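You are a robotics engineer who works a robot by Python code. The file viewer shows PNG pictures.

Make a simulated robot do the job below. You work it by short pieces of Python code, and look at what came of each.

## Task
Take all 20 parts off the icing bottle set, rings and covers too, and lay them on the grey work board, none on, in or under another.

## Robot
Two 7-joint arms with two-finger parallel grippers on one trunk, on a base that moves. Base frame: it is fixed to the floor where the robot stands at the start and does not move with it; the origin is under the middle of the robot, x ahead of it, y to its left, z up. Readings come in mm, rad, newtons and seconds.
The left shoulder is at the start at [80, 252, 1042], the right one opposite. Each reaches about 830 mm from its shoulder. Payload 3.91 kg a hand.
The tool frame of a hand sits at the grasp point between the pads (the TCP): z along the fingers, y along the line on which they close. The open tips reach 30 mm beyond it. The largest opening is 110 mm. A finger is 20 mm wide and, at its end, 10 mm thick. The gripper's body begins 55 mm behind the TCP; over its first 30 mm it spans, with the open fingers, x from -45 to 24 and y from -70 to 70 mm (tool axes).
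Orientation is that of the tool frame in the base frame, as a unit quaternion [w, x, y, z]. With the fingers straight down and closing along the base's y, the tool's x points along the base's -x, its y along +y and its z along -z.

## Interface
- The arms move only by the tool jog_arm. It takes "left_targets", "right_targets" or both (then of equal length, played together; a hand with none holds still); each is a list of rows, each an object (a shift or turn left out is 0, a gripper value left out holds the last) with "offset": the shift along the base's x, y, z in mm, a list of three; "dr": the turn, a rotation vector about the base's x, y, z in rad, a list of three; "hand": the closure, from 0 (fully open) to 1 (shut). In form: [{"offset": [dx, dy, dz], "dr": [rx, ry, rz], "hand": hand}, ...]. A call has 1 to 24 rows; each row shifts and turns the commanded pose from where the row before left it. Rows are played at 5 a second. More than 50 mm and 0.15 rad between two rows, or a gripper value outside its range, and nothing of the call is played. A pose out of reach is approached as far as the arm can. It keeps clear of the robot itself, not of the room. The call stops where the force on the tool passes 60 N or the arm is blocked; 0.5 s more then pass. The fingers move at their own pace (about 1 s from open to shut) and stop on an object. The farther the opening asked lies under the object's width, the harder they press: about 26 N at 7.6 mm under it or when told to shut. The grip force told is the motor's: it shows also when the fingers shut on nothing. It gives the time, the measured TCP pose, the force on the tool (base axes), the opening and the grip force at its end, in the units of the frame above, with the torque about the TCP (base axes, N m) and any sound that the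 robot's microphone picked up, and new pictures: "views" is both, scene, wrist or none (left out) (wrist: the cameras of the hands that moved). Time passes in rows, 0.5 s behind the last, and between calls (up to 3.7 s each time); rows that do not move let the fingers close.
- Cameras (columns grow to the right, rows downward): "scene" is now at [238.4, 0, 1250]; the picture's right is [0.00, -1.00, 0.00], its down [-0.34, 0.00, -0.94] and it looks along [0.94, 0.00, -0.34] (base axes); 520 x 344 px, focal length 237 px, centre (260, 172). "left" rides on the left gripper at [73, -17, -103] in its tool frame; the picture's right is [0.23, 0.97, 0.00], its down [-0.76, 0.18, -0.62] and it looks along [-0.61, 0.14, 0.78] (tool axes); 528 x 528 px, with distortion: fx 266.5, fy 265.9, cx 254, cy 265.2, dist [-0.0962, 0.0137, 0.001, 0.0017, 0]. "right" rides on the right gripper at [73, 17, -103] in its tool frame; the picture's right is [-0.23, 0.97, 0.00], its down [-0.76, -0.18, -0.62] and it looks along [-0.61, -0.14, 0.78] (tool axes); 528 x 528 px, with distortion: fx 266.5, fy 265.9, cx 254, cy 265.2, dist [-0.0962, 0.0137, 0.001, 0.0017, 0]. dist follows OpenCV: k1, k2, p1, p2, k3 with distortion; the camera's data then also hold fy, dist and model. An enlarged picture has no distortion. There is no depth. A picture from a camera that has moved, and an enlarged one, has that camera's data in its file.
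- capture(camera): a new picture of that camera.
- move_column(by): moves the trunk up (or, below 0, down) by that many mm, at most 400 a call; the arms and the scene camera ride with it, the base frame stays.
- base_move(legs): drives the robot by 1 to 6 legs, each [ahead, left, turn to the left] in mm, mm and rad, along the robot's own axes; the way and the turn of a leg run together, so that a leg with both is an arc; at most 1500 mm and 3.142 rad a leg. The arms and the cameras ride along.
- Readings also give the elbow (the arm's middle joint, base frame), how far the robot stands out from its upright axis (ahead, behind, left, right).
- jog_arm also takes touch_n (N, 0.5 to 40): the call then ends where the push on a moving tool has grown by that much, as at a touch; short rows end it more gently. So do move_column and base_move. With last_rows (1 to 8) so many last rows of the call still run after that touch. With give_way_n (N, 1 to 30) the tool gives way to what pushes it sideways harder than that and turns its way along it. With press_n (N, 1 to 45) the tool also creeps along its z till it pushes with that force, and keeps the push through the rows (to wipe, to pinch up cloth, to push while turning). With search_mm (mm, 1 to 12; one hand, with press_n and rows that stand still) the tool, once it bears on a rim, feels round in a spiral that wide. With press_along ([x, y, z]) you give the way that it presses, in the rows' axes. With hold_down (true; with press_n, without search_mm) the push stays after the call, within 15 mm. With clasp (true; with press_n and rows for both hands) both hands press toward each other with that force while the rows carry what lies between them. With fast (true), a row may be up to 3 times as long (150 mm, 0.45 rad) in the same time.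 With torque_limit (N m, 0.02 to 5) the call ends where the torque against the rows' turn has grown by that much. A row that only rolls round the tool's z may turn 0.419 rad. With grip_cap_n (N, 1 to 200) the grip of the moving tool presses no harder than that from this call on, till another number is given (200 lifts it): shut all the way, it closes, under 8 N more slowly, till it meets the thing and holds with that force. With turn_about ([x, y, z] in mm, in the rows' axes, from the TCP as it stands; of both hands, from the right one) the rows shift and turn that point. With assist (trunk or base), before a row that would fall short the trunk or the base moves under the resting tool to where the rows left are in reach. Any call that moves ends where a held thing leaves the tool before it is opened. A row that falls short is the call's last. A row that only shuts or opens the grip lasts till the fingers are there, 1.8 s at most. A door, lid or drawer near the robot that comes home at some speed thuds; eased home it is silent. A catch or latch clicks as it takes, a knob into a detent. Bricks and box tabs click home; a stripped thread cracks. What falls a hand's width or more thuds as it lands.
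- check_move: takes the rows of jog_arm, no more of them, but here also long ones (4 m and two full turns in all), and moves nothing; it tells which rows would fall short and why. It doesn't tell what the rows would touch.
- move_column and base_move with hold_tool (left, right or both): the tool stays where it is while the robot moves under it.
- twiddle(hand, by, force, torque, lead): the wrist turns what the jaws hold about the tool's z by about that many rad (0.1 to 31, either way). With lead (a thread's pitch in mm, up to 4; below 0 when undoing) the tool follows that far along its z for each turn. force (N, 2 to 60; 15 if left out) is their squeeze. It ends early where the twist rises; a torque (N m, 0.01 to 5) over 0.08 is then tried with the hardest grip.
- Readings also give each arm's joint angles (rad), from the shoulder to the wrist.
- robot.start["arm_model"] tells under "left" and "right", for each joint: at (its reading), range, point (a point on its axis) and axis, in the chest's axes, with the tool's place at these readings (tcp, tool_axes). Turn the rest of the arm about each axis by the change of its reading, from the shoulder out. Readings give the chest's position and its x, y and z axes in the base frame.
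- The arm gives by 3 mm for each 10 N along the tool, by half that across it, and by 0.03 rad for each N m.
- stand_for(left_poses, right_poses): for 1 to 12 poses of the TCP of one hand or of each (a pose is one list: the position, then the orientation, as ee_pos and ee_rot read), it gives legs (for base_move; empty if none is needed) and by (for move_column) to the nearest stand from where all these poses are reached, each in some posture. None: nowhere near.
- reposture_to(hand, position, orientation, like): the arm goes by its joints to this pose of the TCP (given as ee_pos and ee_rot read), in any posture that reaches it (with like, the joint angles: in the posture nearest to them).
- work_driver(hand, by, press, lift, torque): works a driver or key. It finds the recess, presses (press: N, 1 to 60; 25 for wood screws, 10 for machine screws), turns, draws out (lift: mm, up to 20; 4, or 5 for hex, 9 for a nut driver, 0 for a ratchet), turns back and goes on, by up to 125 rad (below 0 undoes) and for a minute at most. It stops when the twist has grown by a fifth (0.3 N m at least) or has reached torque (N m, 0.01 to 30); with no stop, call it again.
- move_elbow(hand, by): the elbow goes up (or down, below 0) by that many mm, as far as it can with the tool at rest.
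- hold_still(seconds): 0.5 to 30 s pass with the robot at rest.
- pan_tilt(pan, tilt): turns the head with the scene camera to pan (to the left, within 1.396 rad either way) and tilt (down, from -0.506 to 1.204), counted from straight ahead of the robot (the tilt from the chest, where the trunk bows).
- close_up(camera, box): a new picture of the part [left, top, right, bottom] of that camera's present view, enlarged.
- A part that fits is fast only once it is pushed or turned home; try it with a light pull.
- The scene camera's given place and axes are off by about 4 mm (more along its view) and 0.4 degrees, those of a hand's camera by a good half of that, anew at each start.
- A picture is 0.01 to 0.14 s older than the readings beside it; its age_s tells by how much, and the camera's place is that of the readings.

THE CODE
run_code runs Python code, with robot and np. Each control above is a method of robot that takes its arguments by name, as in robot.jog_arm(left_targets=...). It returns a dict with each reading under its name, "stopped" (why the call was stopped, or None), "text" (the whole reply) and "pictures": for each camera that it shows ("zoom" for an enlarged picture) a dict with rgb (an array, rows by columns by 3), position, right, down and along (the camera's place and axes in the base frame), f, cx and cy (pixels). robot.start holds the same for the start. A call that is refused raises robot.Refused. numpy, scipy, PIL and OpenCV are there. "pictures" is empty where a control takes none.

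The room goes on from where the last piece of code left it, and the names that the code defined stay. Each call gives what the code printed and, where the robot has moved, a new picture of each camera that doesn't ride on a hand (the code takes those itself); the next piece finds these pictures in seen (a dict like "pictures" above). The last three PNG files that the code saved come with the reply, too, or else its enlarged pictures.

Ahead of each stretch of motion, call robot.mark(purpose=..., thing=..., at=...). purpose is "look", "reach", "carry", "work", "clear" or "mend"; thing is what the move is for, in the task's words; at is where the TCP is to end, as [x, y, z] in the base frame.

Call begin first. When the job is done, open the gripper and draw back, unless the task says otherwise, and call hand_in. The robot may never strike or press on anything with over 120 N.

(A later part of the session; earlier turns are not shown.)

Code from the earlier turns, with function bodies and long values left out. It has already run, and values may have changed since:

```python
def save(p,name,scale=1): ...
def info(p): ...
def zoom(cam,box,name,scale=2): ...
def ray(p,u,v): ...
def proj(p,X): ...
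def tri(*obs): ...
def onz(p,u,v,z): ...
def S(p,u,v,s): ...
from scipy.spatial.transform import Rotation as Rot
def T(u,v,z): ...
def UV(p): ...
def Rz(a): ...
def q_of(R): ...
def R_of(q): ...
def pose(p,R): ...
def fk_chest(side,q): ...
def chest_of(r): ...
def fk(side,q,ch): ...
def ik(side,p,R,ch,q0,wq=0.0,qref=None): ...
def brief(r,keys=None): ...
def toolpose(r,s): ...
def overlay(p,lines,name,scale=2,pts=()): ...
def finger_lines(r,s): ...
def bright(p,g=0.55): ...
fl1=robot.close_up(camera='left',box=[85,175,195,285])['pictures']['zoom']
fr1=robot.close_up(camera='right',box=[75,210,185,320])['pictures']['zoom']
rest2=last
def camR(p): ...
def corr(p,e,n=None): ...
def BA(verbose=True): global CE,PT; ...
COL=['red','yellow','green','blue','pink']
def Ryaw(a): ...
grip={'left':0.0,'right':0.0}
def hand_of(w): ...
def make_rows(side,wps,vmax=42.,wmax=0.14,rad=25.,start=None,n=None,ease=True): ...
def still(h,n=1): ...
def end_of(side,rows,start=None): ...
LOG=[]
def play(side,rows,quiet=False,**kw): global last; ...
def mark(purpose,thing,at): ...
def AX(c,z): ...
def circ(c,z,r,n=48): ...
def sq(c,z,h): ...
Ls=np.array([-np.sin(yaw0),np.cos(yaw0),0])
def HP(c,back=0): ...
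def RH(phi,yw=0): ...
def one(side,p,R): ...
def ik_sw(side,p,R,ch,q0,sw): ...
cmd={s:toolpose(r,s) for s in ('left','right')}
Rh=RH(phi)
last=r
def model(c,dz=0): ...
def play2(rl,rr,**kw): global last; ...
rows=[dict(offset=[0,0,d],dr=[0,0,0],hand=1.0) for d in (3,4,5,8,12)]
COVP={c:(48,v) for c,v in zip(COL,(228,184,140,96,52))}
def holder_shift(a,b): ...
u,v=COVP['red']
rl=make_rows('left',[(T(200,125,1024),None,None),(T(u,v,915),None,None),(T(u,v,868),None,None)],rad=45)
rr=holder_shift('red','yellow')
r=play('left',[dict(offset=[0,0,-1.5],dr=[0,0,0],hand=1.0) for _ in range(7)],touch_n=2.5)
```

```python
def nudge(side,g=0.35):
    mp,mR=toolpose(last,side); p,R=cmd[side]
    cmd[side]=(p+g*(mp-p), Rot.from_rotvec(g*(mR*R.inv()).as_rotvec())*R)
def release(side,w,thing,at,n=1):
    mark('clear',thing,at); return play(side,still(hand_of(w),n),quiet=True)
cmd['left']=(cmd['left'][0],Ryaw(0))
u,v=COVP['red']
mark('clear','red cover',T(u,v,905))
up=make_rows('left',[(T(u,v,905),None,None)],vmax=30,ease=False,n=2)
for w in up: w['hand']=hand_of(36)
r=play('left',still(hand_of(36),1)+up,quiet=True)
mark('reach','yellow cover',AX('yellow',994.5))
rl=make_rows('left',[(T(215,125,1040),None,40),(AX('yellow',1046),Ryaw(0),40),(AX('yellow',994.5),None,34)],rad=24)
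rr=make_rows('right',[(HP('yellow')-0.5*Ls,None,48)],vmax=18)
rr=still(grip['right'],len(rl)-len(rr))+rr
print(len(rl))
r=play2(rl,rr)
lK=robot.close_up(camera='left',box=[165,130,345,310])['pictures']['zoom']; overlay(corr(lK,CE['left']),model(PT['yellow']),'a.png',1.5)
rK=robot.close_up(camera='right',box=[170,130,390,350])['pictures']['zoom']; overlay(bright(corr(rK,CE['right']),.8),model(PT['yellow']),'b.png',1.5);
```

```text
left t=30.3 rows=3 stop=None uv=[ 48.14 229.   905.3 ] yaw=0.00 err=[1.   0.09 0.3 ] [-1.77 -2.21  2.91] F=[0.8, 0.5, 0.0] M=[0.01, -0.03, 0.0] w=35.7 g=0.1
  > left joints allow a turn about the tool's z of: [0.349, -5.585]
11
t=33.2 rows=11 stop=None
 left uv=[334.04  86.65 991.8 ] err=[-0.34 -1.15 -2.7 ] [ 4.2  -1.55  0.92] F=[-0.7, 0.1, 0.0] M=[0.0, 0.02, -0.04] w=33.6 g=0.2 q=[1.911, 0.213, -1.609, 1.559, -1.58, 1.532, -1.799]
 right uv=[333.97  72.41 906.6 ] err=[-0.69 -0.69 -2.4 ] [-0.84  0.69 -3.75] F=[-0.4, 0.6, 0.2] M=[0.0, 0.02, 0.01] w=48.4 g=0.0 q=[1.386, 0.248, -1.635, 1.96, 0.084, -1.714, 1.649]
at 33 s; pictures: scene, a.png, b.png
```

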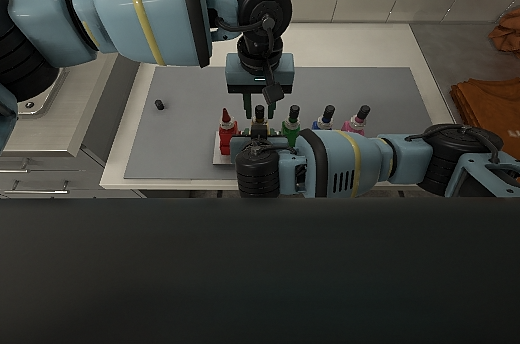

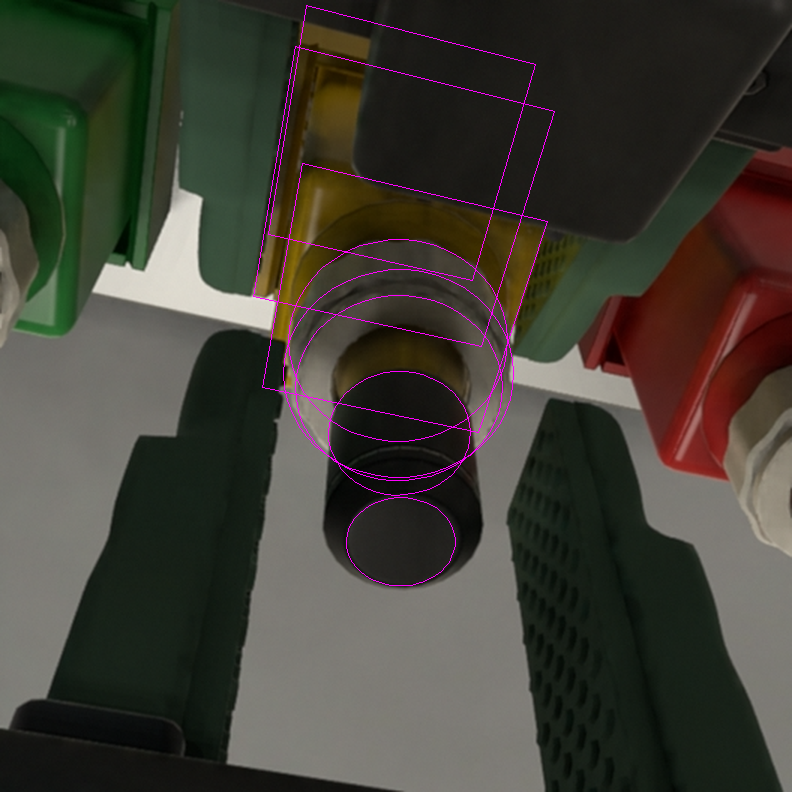

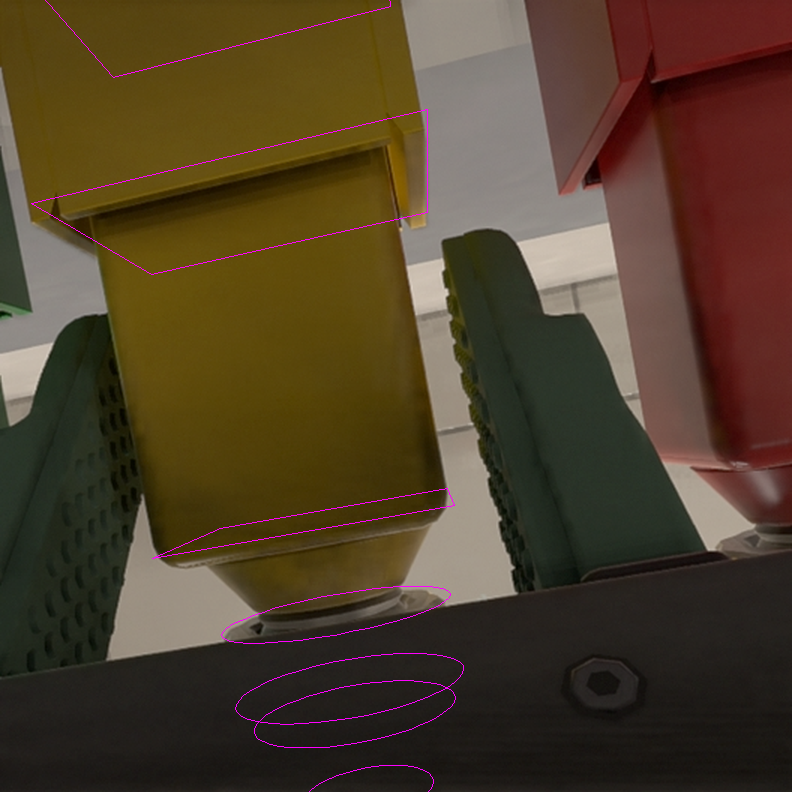

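```python
def pull_cover(c):
    mark('work',c+' cover',AX(c,1028))
    rl=still(1.0)+[dict(offset=[0,0,d],dr=[0,0,0],hand=1.0) for d in (3,4,6,9,11.5)]
    r=play2(rl,still(1.0))
    zoom('left',[165,130,345,310],'a.png',1.2)
    return r
r=pull_cover('yellow')
sJ=zoom('scene',[130,70,310,189],'c.png',2)
```

```text
t=35.0 rows=6 stop=None
 left uv=[ 332.96   87.3  1028.3 ] err=[0.06 0.05 0.3 ] [ 2.21 -1.77  2.91] F=[0.0, -1.0, -0.4] M=[0.01, -0.03, 0.02] w=18.8 g=26.1 q=[1.962, 0.215, -1.567, 1.557, -1.531, 1.587, -1.803]
 right uv=[334.14  72.26 906.7 ] err=[-0.79 -0.89 -2.3 ] [-0.84  0.69 -3.75] F=[-0.4, -0.3, 0.5] M=[0.04, 0.02, 0.02] w=39.8 g=26.0 q=[1.386, 0.248, -1.635, 1.96, 0.084, -1.714, 1.651]
  > heard: pop
at 35 s; pictures: scene, a.png, c.png
```

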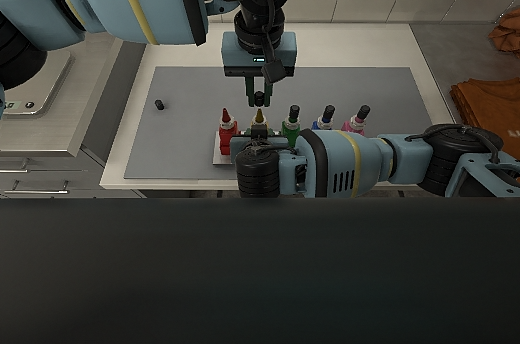

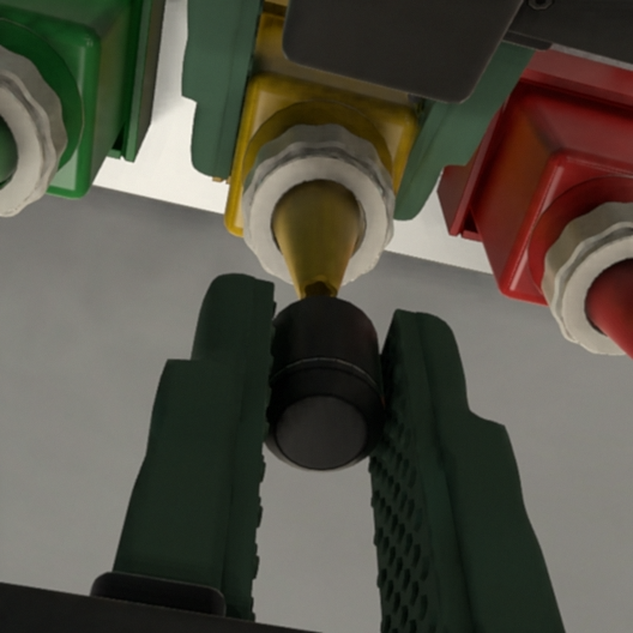

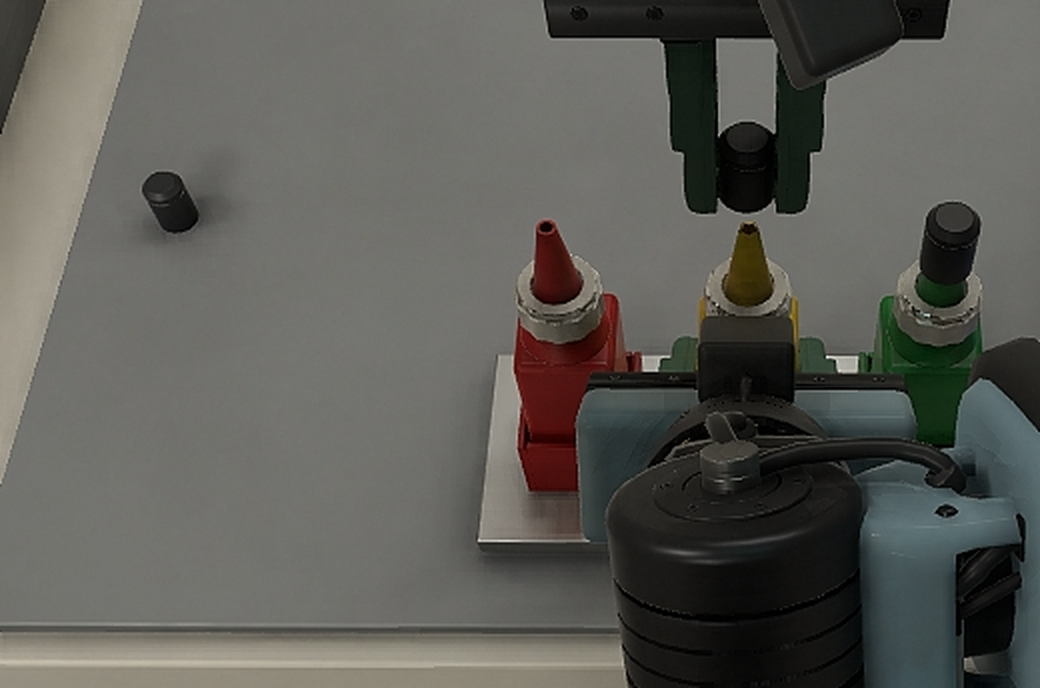

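```python
for c in ('green','blue','pink'):
    print(c,'left:',robot.check_move(left_targets=make_rows('left',[(AX(c,1046),None,None),(AX(c,994.5),None,None)]))['text'])
    print(c,'right:',robot.check_move(right_targets=make_rows('right',[(HP('yellow',56),None,None),(HP(c,56),None,None),(HP(c),None,None)],rad=10))['text'])
def seated(c): return [pose(AX(c,z),Ryaw(0)) for z in (994.5,1046)]
print(robot.stand_for(left_poses=seated('blue')+seated('pink')+[pose(T(48,96,862),Ryaw(0))],right_poses=[pose(HP(c,b),Rh) for c in ('blue','pink') for b in (0,56)])['text'])
```

```text
green left: every row is in reach
green right: every row is in reach
blue left: every row is in reach
blue right: every row is in reach
pink left: left hand would fall short: row 5, 6, 7 (row 5: the arm would meet the robot's body; short by 19.0 mm and 0.0 rad; no clear posture reaches the last pose from here; it does with the base 0.0 mm ahead and -100.0 to the left; it does with the tool turned by [-0.506, -0.122, 0.0] rad about the base axes; with assist the robot looks for a place from which the rows are in reach)
pink right: every row is in reach
legs: [[0.0, 0.0, -0.524]]
by: 0.0
at 35 s; pictures: scene
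```

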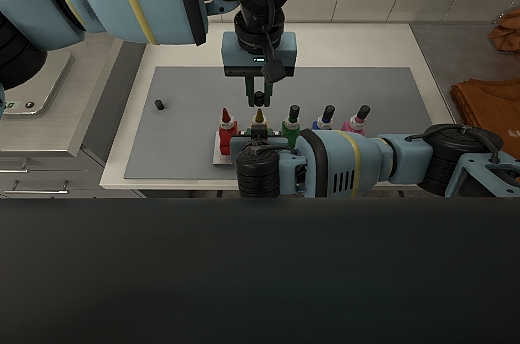

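```python
def set_down(side,p,dz=10):
    return [dict(offset=[0.,0.,-d*dz/10],dr=[0.,0.,0.],hand=grip[side]) for d in (7.,3.)]
def carry_cover(c,rr):
    u,v=COVP[c]; zp=862.2
    mark('carry',c+' cover',T(u,v,zp))
    rl=make_rows('left',[(T(215,87+(v-87)*0.35,1028),None,None),(T(u,v,920),None,None),(T(u,v,zp+10),None,None)],rad=45,vmax=45)
    rl+=set_down('left',None)
    r=play2(rl,rr); return r
def let_go(side,thing,w,dz):
    p=cmd[side][0]+[0,0,dz]; mark('clear',thing,p)
    up=[dict(offset=[0.,0.,float(d*dz)],dr=[0.,0.,0.],hand=hand_of(w)) for d in (0.4,0.6)]
    return play(side,still(hand_of(w),1)+up,quiet=True)
grip['right']=hand_of(50)
rr=still(hand_of(50),2)+make_rows('right',[(HP('yellow',58),None,50)],vmax=25)
r=carry_cover('yellow',rr)
zoom('left',[165,130,345,310],'a.png',1.2);
```

```text
t=37.9 rows=12 stop=None
 left uv=[ 48.79 183.31 859.9 ] err=[-0.5  -0.92 -2.3 ] [ 4.2  -1.55  0.92] F=[0.9, 0.8, -0.2] M=[0.02, -0.02, 0.0] w=18.8 g=25.9 q=[1.717, 0.675, -1.682, 1.293, -1.667, 1.297, -2.506]
 right uv=[332.22  25.62 941.6 ] err=[-0.8   0.43 -1.49] [-0.84  0.69 -3.75] F=[-0.4, 0.0, 0.7] M=[0.02, 0.01, -0.01] w=49.7 g=0.1 q=[1.395, 0.22, -1.623, 2.131, 0.098, -1.913, 1.662]
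at 38 s; pictures: scene, a.png
```

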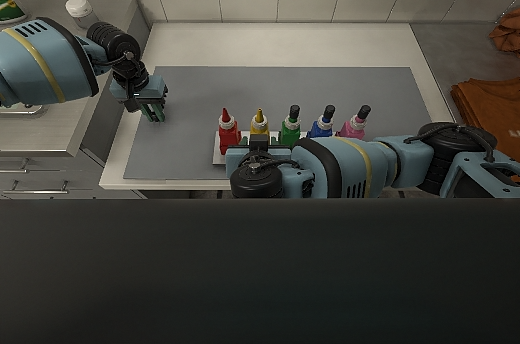

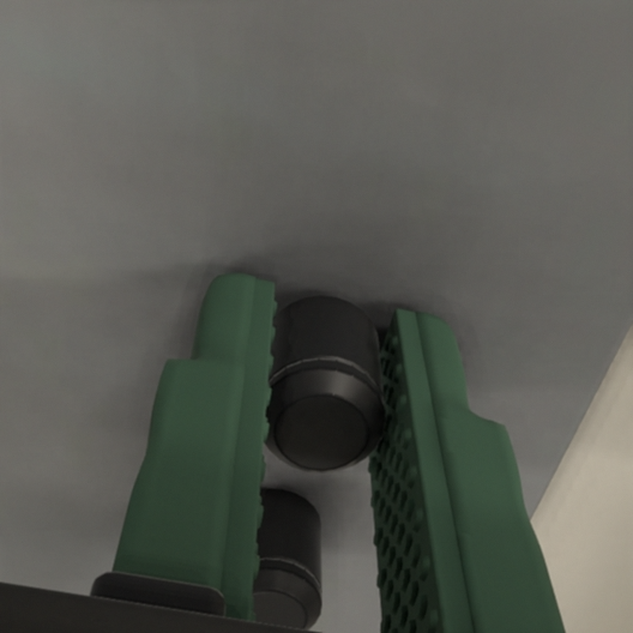

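```python
r=let_go('left','yellow cover',36,45)
mark('reach','green cover',AX('green',994.5))
r=robot.base_move(legs=[[0.,-76.,0.]]); last=r; brief(r); print(r['robot x, y, heading'],UV(np.r_[r['robot x, y, heading'][:2],0]))
MOUNT={}
for s,p in (('left',fl1),('right',fr1)):
    tp,tR=toolpose(rest2,s); MOUNT[s]=(tR.inv().apply(np.array(p['position'])-tp), tR.inv()*Rot.from_matrix(camR(p)))
def tool_from_pic(s,p):
    t,Rm=MOUNT[s]; R=Rot.from_matrix(camR(p))*Rm.inv(); return np.array(p['position'])-R.apply(t),R
for s in ('left','right'):
    p=robot.capture(camera=s)['pictures'][s]; a,Ra=tool_from_pic(s,p); b,Rb=toolpose(r,s); print(s,UV(a),UV(b))
    cmd[s]=((a+b)/2,Rb)
rK=robot.close_up(camera='right',box=[100,60,420,380])['pictures']['zoom']; overlay(bright(corr(rK,CE['right']),.8),model(PT['green'])+model(PT['yellow'])+finger_lines(r,'right'),'b.png',1.7);
```

```text
left t=39.2 rows=3 stop=None uv=[ 48.81 183.4  908.3 ] yaw=0.00 err=[-0.4  -0.92  1.1 ] [ 4.2  -1.55  0.92] F=[-0.4, 0.5, -0.3] M=[0.02, -0.03, 0.01] w=35.7 g=0.0
  > left joints allow a turn about the tool's z of: [0.349, -5.411]
t 40.9 stopped: None
  left [761.5, 83.7, 908.2] [0.001, -0.111, 0.994, 0.002] F [0.2, -0.3, 0.2] M [-0.03, -0.03, 0.01] w 35.7 g 0.1 q [1.789, 0.707, -1.655, 1.349, -1.637, 1.382, -2.492]
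  right [670.7, -229.3, 942.0] [0.451, -0.097, 0.886, 0.049] F [-0.2, 0.2, 0.1] M [0.01, -0.02, 0.0] w 49.7 g 0.1 q [1.395, 0.22, -1.625, 2.131, 0.098, -1.913, 1.662]
[271.0, -324.6, 0.232] [ 412.82 -384.99    0.  ]
left [121.94 184.38 909.37] [123.83 184.04 908.2 ]
right [406.69  26.32 940.29] [408.8  25.9 942. ]
at 41 s; pictures: scene, b.png
```

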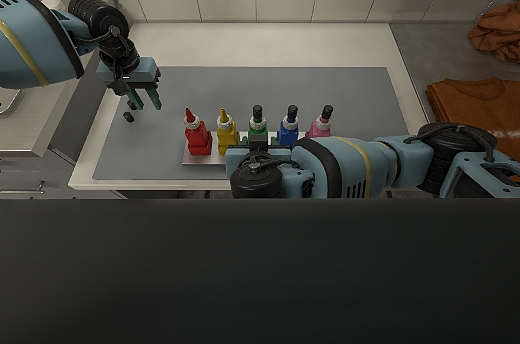

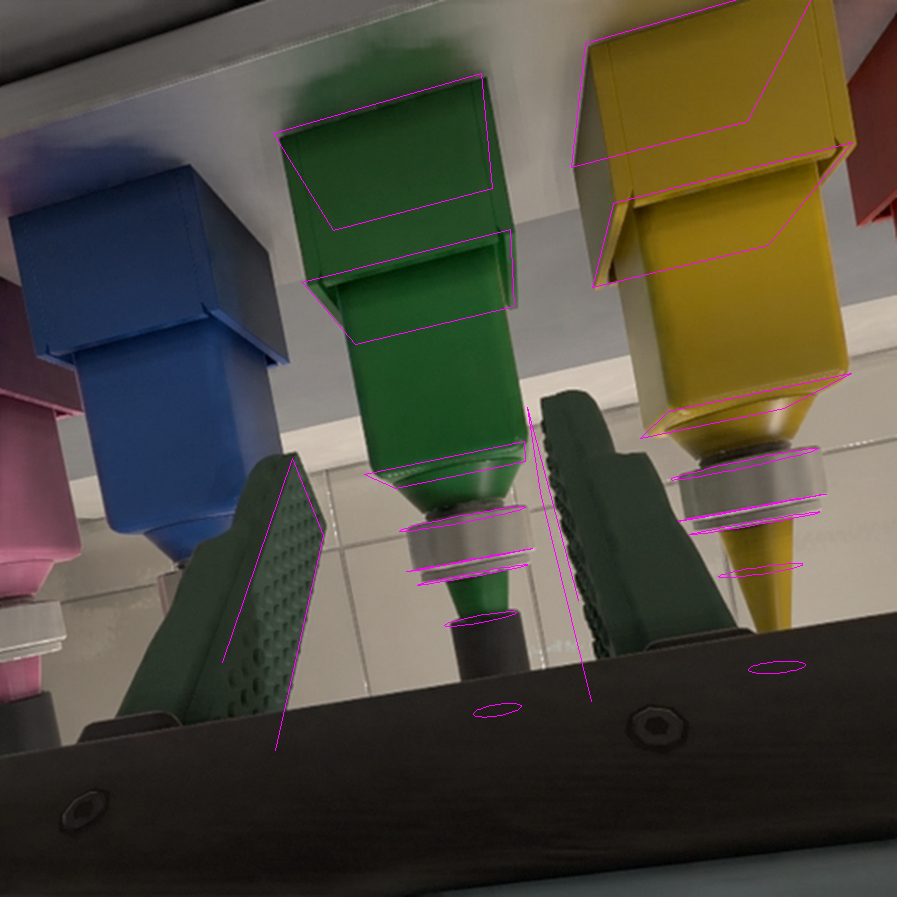

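```python
def reach_cover(c,via):
    mark('reach',c+' cover',AX(c,994.5))
    rl=make_rows('left',[(via,None,40),(AX(c,1046),Ryaw(0),40),(AX(c,994.5),None,34)],rad=24,vmax=45)
    rr=make_rows('right',[(HP(c,45),Rh,50),(HP(c),None,48)],vmax=18,rad=8)
    rr=still(grip['right'],len(rl)-len(rr))+rr
    r=play2(rl,rr)
    lK=robot.close_up(camera='left',box=[165,130,345,310])['pictures']['zoom']; overlay(corr(lK,CE['left']),model(PT[c])[:2],'a.png',1.2)
    rK=robot.close_up(camera='right',box=[170,130,390,350])['pictures']['zoom']; overlay(bright(corr(rK,CE['right']),.8),model(PT[c])[-3:],'b.png',1.2)
    return r
r=reach_cover('green',T(225,140,1042))
```

```text
t=43.7 rows=11 stop=None
 left uv=[405.64  85.8  994.6 ] err=[-0.92 -1.    0.1 ] [-1.32 -6.18  4.89] F=[-0.2, -0.5, 0.3] M=[-0.02, 0.01, 0.03] w=33.9 g=0.2 q=[1.915, 0.23, -1.599, 1.58, -1.58, 1.539, -1.794]
 right uv=[403.66  71.28 909.2 ] err=[-1.86  0.77  0.2 ] [-1.74  0.59 -1.98] F=[0.0, 0.4, 0.1] M=[-0.02, 0.01, -0.01] w=47.8 g=0.1 q=[1.393, 0.234, -1.63, 1.957, 0.089, -1.724, 1.646]
at 44 s; pictures: scene, a.png, b.png
```

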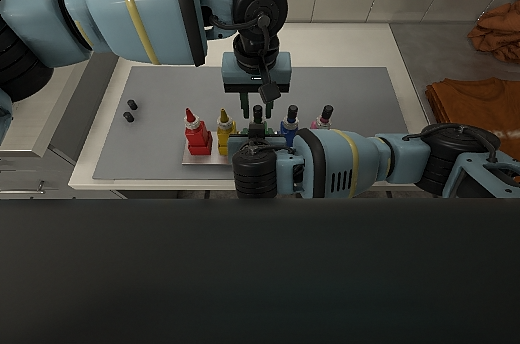

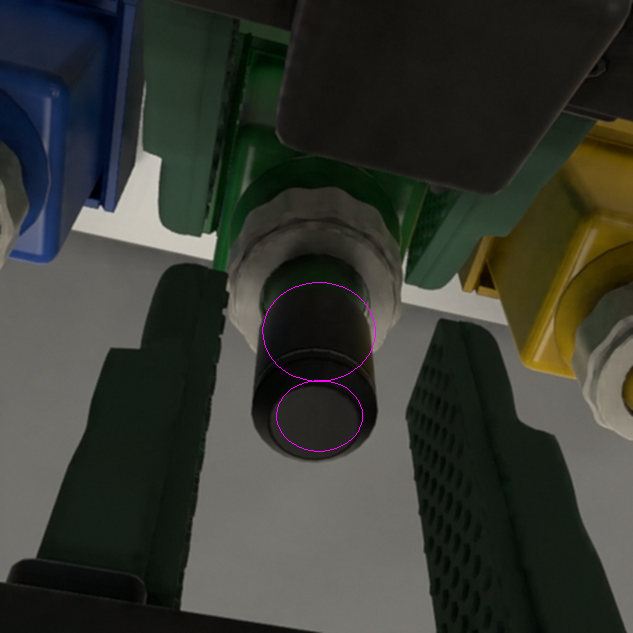

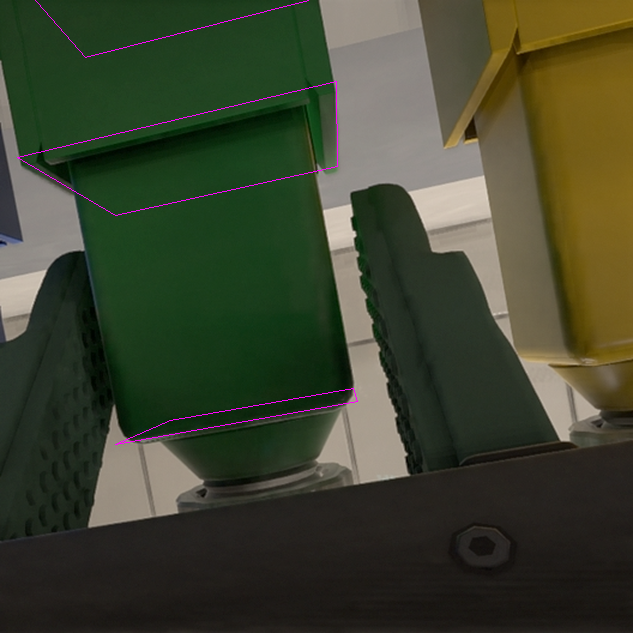

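```python
r=pull_cover('green')
```

```text
t=45.5 rows=6 stop=None
 left uv=[ 405.7    85.58 1028.9 ] err=[-1.12 -1.1   0.9 ] [-1.32 -6.18  4.89] F=[-0.4, -0.4, 0.1] M=[0.01, -0.01, 0.01] w=18.8 g=25.9 q=[1.976, 0.229, -1.574, 1.574, -1.52, 1.576, -1.798]
 right uv=[403.84  71.14 909.2 ] err=[-1.96  0.57  0.2 ] [-0.84  0.69 -3.75] F=[-0.9, -0.7, 0.1] M=[-0.02, 0.0, -0.01] w=39.8 g=25.8 q=[1.393, 0.236, -1.63, 1.958, 0.089, -1.724, 1.646]
  > heard: pop
at 46 s; pictures: scene, a.png
```

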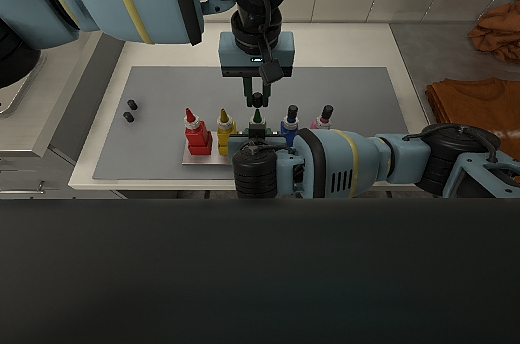

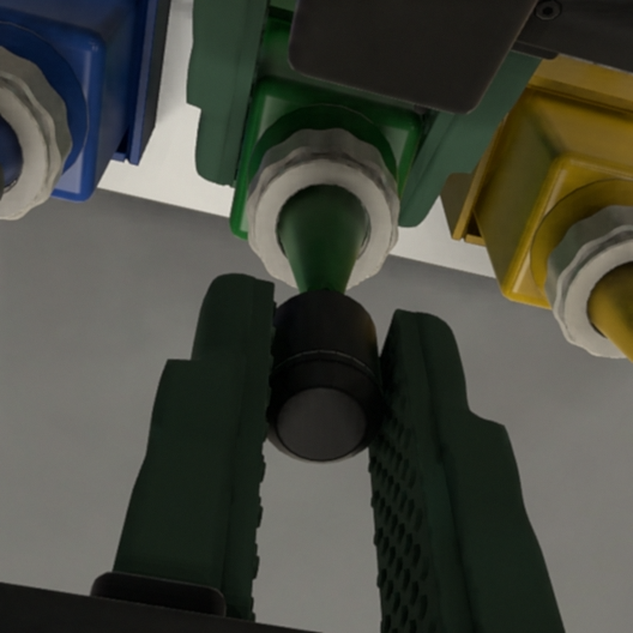

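```python
nudge('left',0.5); nudge('right',0.5)
grip['right']=hand_of(50)
r=carry_cover('green',holder_shift('green','blue'))
zoom('left',[165,130,345,310],'a.png',1.0);
```

```text
t=48.4 rows=13 stop=None
 left uv=[ 49.01 141.1  861.8 ] err=[ 1.3  -0.74 -0.4 ] [ 1.32 -2.87  2.45] F=[-0.1, 0.4, -0.6] M=[0.0, -0.03, -0.03] w=18.8 g=26.2 q=[1.698, 0.908, -1.681, 1.459, -1.679, 1.272, -2.567]
 right uv=[476.35  33.36 937.6 ] err=[ 0.76  0.66 -0.79] [1.32 0.54 3.47] F=[0.1, -0.3, 0.0] M=[0.0, 0.0, 0.0] w=49.6 g=0.1 q=[1.398, 0.452, -1.635, 2.272, 0.084, -1.819, 1.653]
at 48 s; pictures: scene, a.png
```

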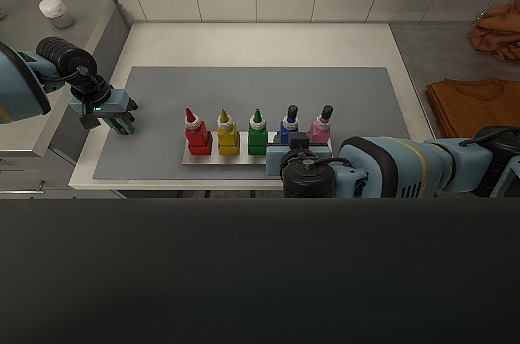

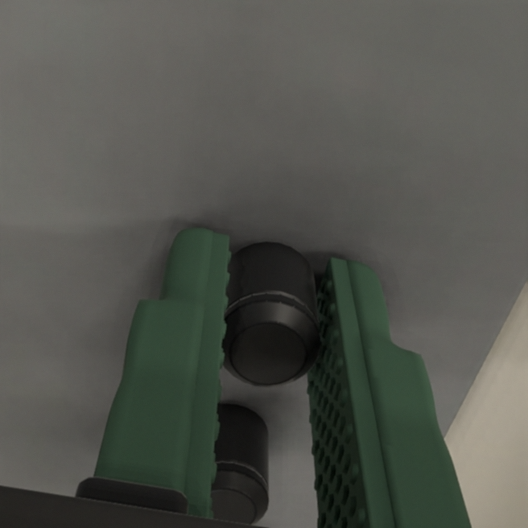

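```python
r=let_go('left','green cover',36,45)
r=reach_cover('blue',T(205,115,1040))
```

```text
left t=49.7 rows=3 stop=None uv=[ 48.7  141.99 907.5 ] yaw=0.00 err=[ 2.1  -0.24  0.3 ] [ 1.32 -2.87  2.45] F=[-0.6, 0.1, -0.5] M=[0.03, 0.0, -0.02] w=35.7 g=0.0
  > left joints allow a turn about the tool's z of: [0.349, -5.585]
t=52.8 rows=13 stop=None
 left uv=[477.45  85.83 994.4 ] err=[-0.96 -0.7  -0.1 ] [-2.43  3.75  0.92] F=[0.6, -0.5, 0.2] M=[-0.02, -0.01, 0.0] w=33.9 g=0.0 q=[1.925, 0.012, -1.613, 1.367, -1.553, 1.531, -1.794]
 right uv=[479.58  73.14 908.5 ] err=[ 0.79 -2.53 -0.5 ] [ 0.03  0.79 -1.07] F=[0.7, -0.2, -0.7] M=[-0.01, -0.03, 0.0] w=48.7 g=0.0 q=[1.401, 0.466, -1.646, 2.121, 0.077, -1.656, 1.648]
at 53 s; pictures: scene, a.png, b.png
```

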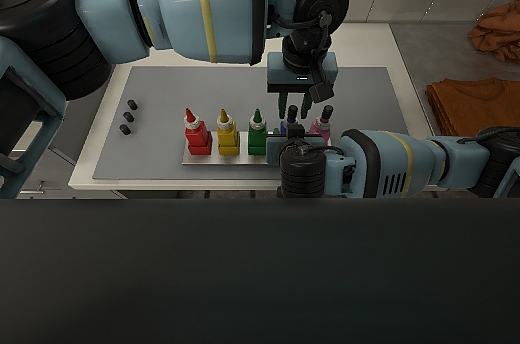

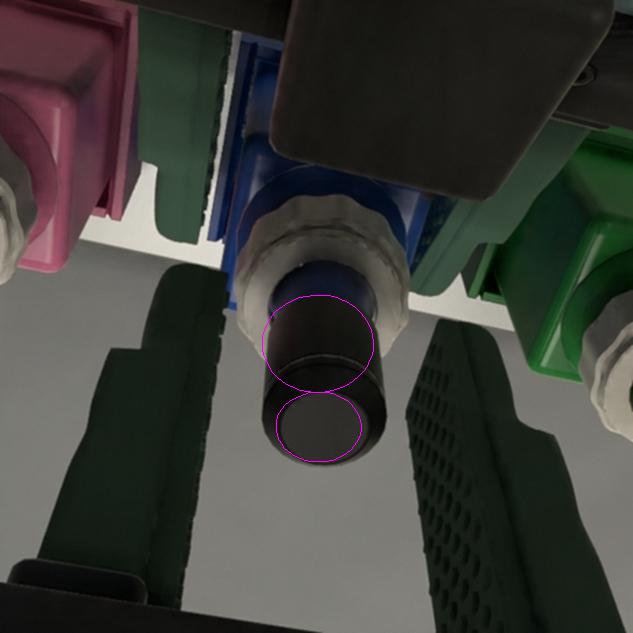

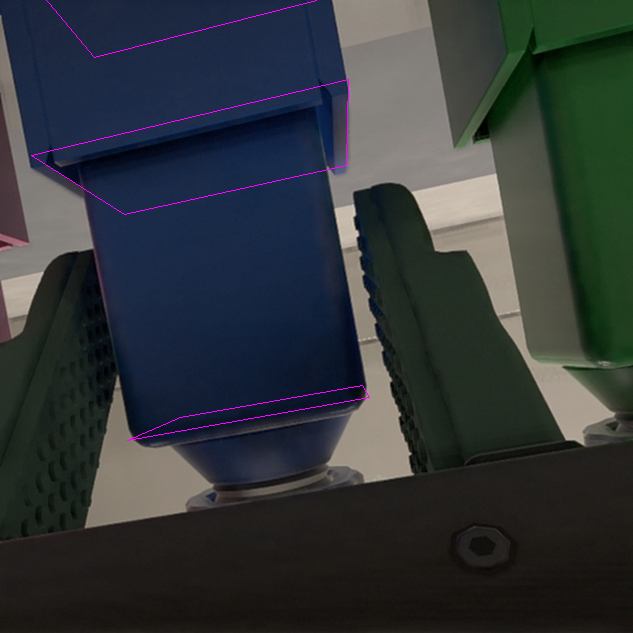

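```python
nudge('right',0.45); nudge('left',0.4)
r=pull_cover('blue')
```

```text
t=54.6 rows=6 stop=None
 left uv=[ 478.24   87.5  1027.5 ] err=[ 1.22 -0.82 -0.46] [-3.44  2.03  0.55] F=[0.3, -0.1, 0.3] M=[0.04, 0.0, 0.0] w=18.7 g=26.3 q=[1.974, 0.012, -1.574, 1.358, -1.513, 1.578, -1.803]
 right uv=[479.38  73.19 908.6 ] err=[ 0.44 -1.19 -0.17] [ 0.02  0.44 -0.59] F=[0.0, 0.6, 0.9] M=[-0.04, 0.01, -0.02] w=39.8 g=25.9 q=[1.401, 0.464, -1.644, 2.121, 0.077, -1.656, 1.648]
  > heard: pop
at 55 s; pictures: scene, a.png
```

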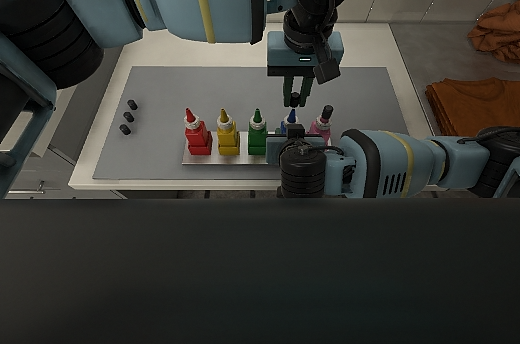

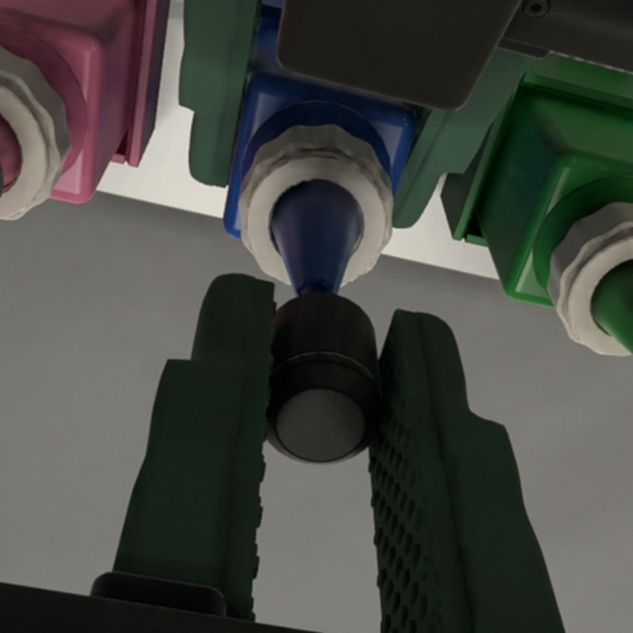

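```python
grip['right']=hand_of(50)
r=carry_cover('blue',holder_shift('blue','pink'))
zoom('left',[165,130,345,310],'a.png',1.0)
rl=make_rows('left',[(T(48,96,907),None,None),(T(205,92,1040),None,40),(AX('pink',1046),Ryaw(0),40),(AX('pink',994.5),None,34)],rad=24,vmax=45)
print(robot.check_move(left_targets=rl)['text'])
```

```text
t=57.9 rows=15 stop=None
 left uv=[ 47.    98.58 863.  ] err=[2.3  1.55 0.8 ] [-1.46  2.25  0.55] F=[0.2, -0.2, -0.2] M=[0.01, -0.02, 0.02] w=18.7 g=26.1 q=[1.705, 1.018, -1.705, 1.651, -1.712, 1.269, -2.485]
 right uv=[549.07  32.47 939.6 ] err=[ 0.46 -0.29  1.21] [0.89 0.53 2.08] F=[0.4, -0.1, -0.7] M=[-0.04, -0.02, -0.02] w=49.7 g=0.1 q=[1.41, 0.707, -1.648, 2.403, 0.068, -1.695, 1.642]
every row is in reach
at 58 s; pictures: scene, a.png
```

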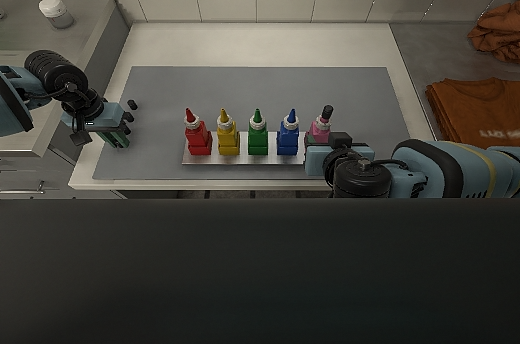

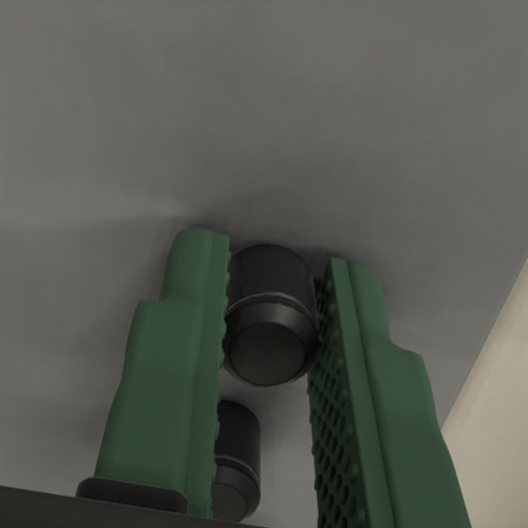

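```python
r=let_go('left','blue cover',36,45)
r=reach_cover('pink',T(200,92,1040))
```

```text
left t=59.3 rows=3 stop=None uv=[ 46.95  97.47 907.6 ] yaw=0.00 err=[1.2  1.35 0.4 ] [-1.24  0.26  0.55] F=[-0.4, -0.8, 0.0] M=[0.01, 0.02, -0.02] w=35.9 g=0.1
  > left joints allow a turn about the tool's z of: [0.524, -5.411]
t=63.0 rows=15 stop=None
 left uv=[548.4   88.42 993.9 ] err=[ 1.74  0.84 -0.6 ] [5.96 0.66 0.92] F=[-0.2, 0.4, -0.2] M=[0.01, 0.0, -0.01] w=34.4 g=0.1 q=[1.918, -0.223, -1.614, 1.07, -1.552, 1.538, -1.852]
 right uv=[548.11  74.12 908.1 ] err=[ 1.39  1.02 -0.9 ] [ 0.93  0.89 -2.84] F=[0.4, -0.5, 0.7] M=[-0.02, 0.0, -0.02] w=48.5 g=0.0 q=[1.403, 0.695, -1.653, 2.234, 0.059, -1.541, 1.635]
at 63 s; pictures: scene, a.png, b.png
```

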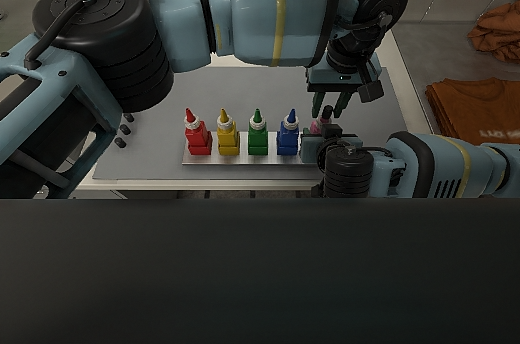

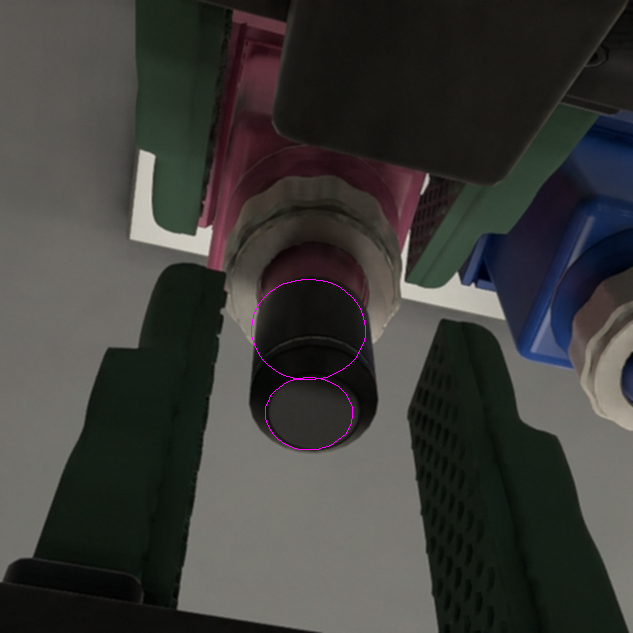

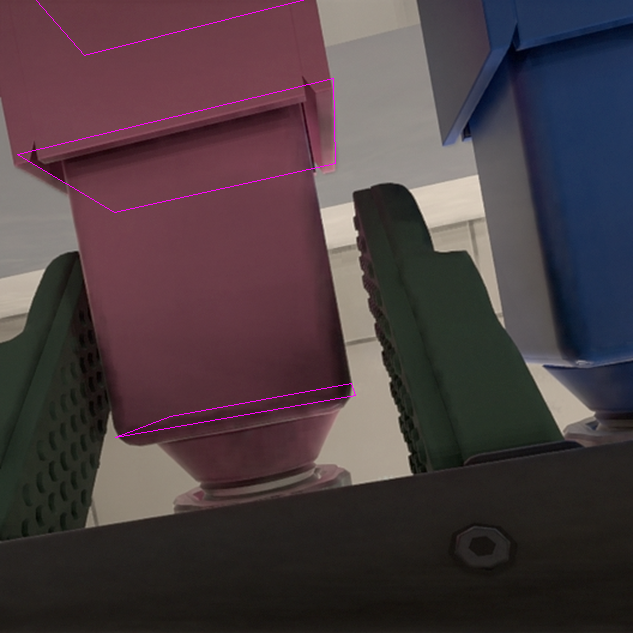

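```python
nudge('left',0.5); nudge('right',0.4)
r=pull_cover('pink')
```

```text
t=64.8 rows=6 stop=None
 left uv=[ 548.7    87.94 1026.2 ] err=[ 0.47  0.02 -1.5 ] [2.98 0.33 0.46] F=[-0.5, -0.1, -0.4] M=[0.0, 0.01, -0.01] w=18.6 g=25.4 q=[1.97, -0.223, -1.576, 1.07, -1.518, 1.585, -1.852]
 right uv=[548.47  73.43 909.2 ] err=[0.24 0.11 0.56] [ 1.5  -0.28  5.61] F=[-0.3, 0.1, 1.0] M=[0.04, -0.01, 0.0] w=39.7 g=26.1 q=[1.403, 0.698, -1.651, 2.234, 0.059, -1.534, 1.634]
  > heard: pop
at 65 s; pictures: scene, a.png
```

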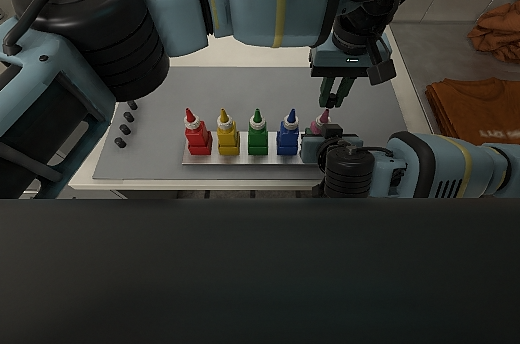

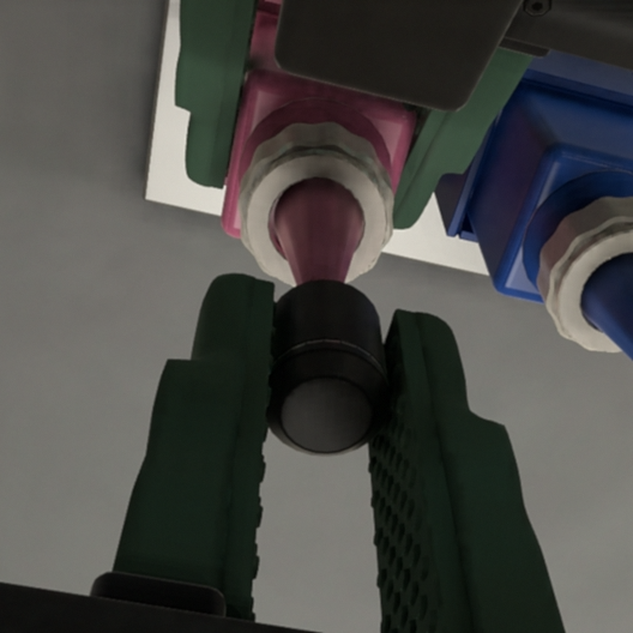

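```python
grip['right']=hand_of(50)
rr=still(hand_of(50),2)+make_rows('right',[(HP('pink',54),None,50)],vmax=25)
COVP['pink']=(48,54)
r=carry_cover('pink',rr)
zoom('left',[165,130,345,310],'a.png',1.0)
sN=zoom('scene',[170,95,280,168],'b.png',2)
sO=zoom('scene',[240,95,350,168],'c.png',2)
```

```text
t=68.4 rows=16 stop=None
 left uv=[ 49.76  54.46 861.3 ] err=[ 0.84 -1.61 -0.9 ] [2.98 0.33 0.46] F=[0.9, 1.0, 0.6] M=[0.03, 0.01, 0.0] w=18.6 g=26.0 q=[1.716, 1.112, -1.759, 1.829, -1.763, 1.244, -2.388]
 right uv=[549.35  29.63 940.8 ] err=[ 0.91 -0.48  0.06] [ 1.5  -0.28  5.61] F=[-0.8, 0.1, -0.2] M=[0.0, -0.02, -0.01] w=49.7 g=0.1 q=[1.414, 0.71, -1.655, 2.412, 0.07, -1.698, 1.646]
at 68 s; pictures: scene, a.png, b.png, c.png
```

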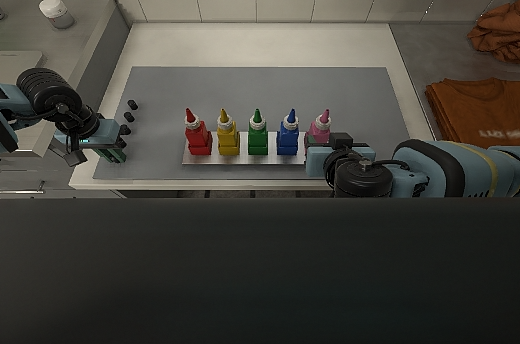

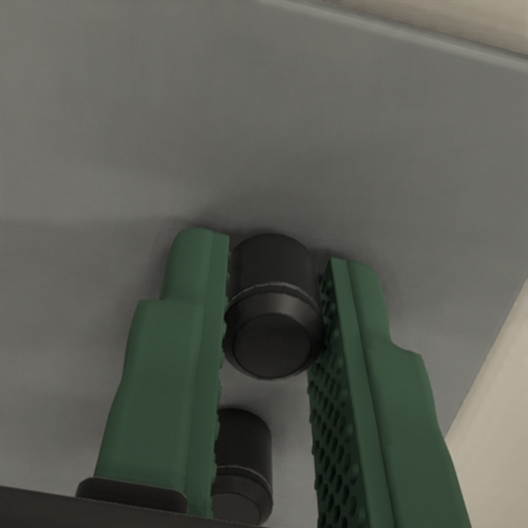

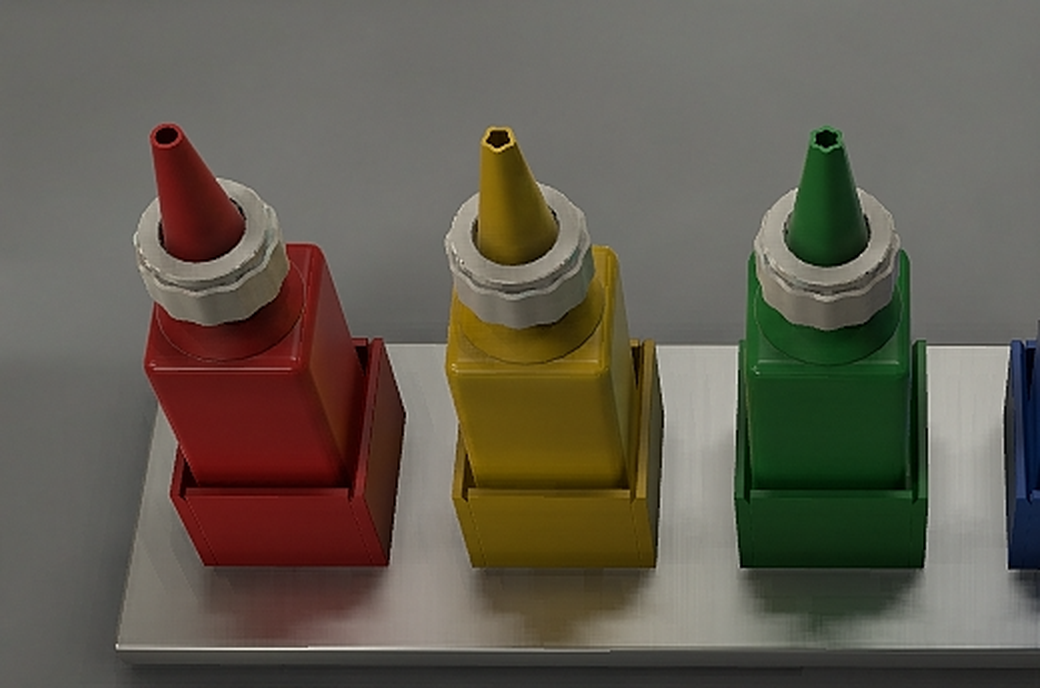

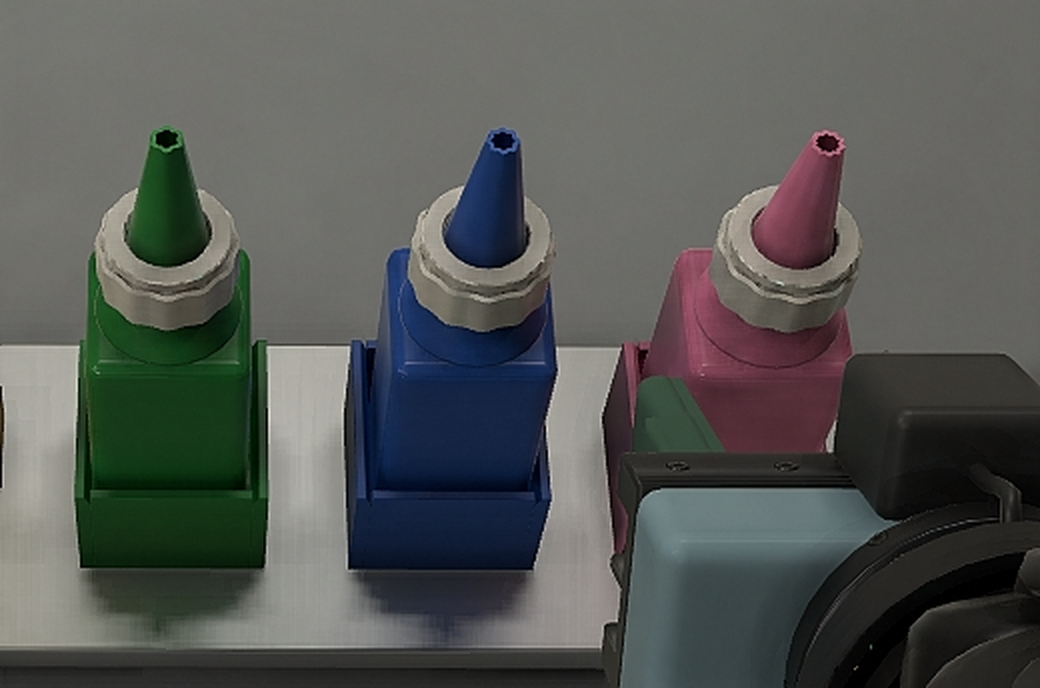

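```python
for z in (978,980,982,984): print(z,(proj(corr(sN,CE['scene']),AX('red',z))[0]+.5)*2-.5,(proj(corr(sN,CE['scene']),AX('yellow',z))[0]+.5)*2-.5)
r=let_go('left','pink cover',36,45)
zR=965.5
mark('reach','red ring',AX('red',zR))
rl=make_rows('left',[(T(190,75,1036),Ryaw(-0.5),50),(AX('red',1040),Ryaw(-0.8),50),(AX('red',zR),None,46)],rad=22,vmax=45)
print(robot.check_move(left_targets=rl)['text'])
r=play('left',rl)
def ringview(side,c,name='a.png',dz=0):
    box=[175,125,335,285] if side=='left' else [175,125,335,285]
    p=robot.close_up(camera=side,box=box)['pictures']['zoom']
    tp,tR=tool_from_pic(side,p); zt=cmd[side][0][2]
    # outline of a ring that lies exactly on the tool's axis
    M=[np.array([tp+tR.apply([r_*np.cos(a),r_*np.sin(a),zt-z]) for a in np.linspace(0,2*np.pi,49)]) for z,r_ in ((948.3+dz,10),(948.3+dz,15),(981+dz,3.2))]
    overlay(bright(corr(p,CE[side]),.85),M,name,2); return p
pv=ringview('left','red')
```

```text
978 [167.82 140.34] [497.84 141.37]
980 [165.31 134.04] [496.54 135.07]
982 [162.78 127.7 ] [495.24 128.74]
984 [160.24 121.32] [493.92 122.35]
left t=69.7 rows=3 stop=None uv=[ 50.19  54.98 907.3 ] yaw=0.00 err=[ 1.44 -1.91  0.1 ] [0.99 0.11 0.46] F=[-0.7, 0.5, -0.8] M=[0.0, -0.01, -0.01] w=35.6 g=0.2
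  > left joints allow a turn about the tool's z of: [0.524, -5.411]
every row is in reach
left t=71.8 rows=9 stop=None uv=[262.55  88.9  966.1 ] yaw=-0.81 err=[ 1.8  -1.26  0.6 ] [ 1.14  3.84 -8.05] F=[0.5, 0.6, 0.2] M=[-0.03, 0.0, 0.01] w=45.7 g=0.1
   q [1.895, 0.614, -1.656, 1.796, -1.613, 1.48, -2.77] chest [294.4, -320.1, 1202.7]
  > left joints allow a turn about the tool's z of: [0.175, -5.76]
at 72 s; pictures: scene, a.png
```

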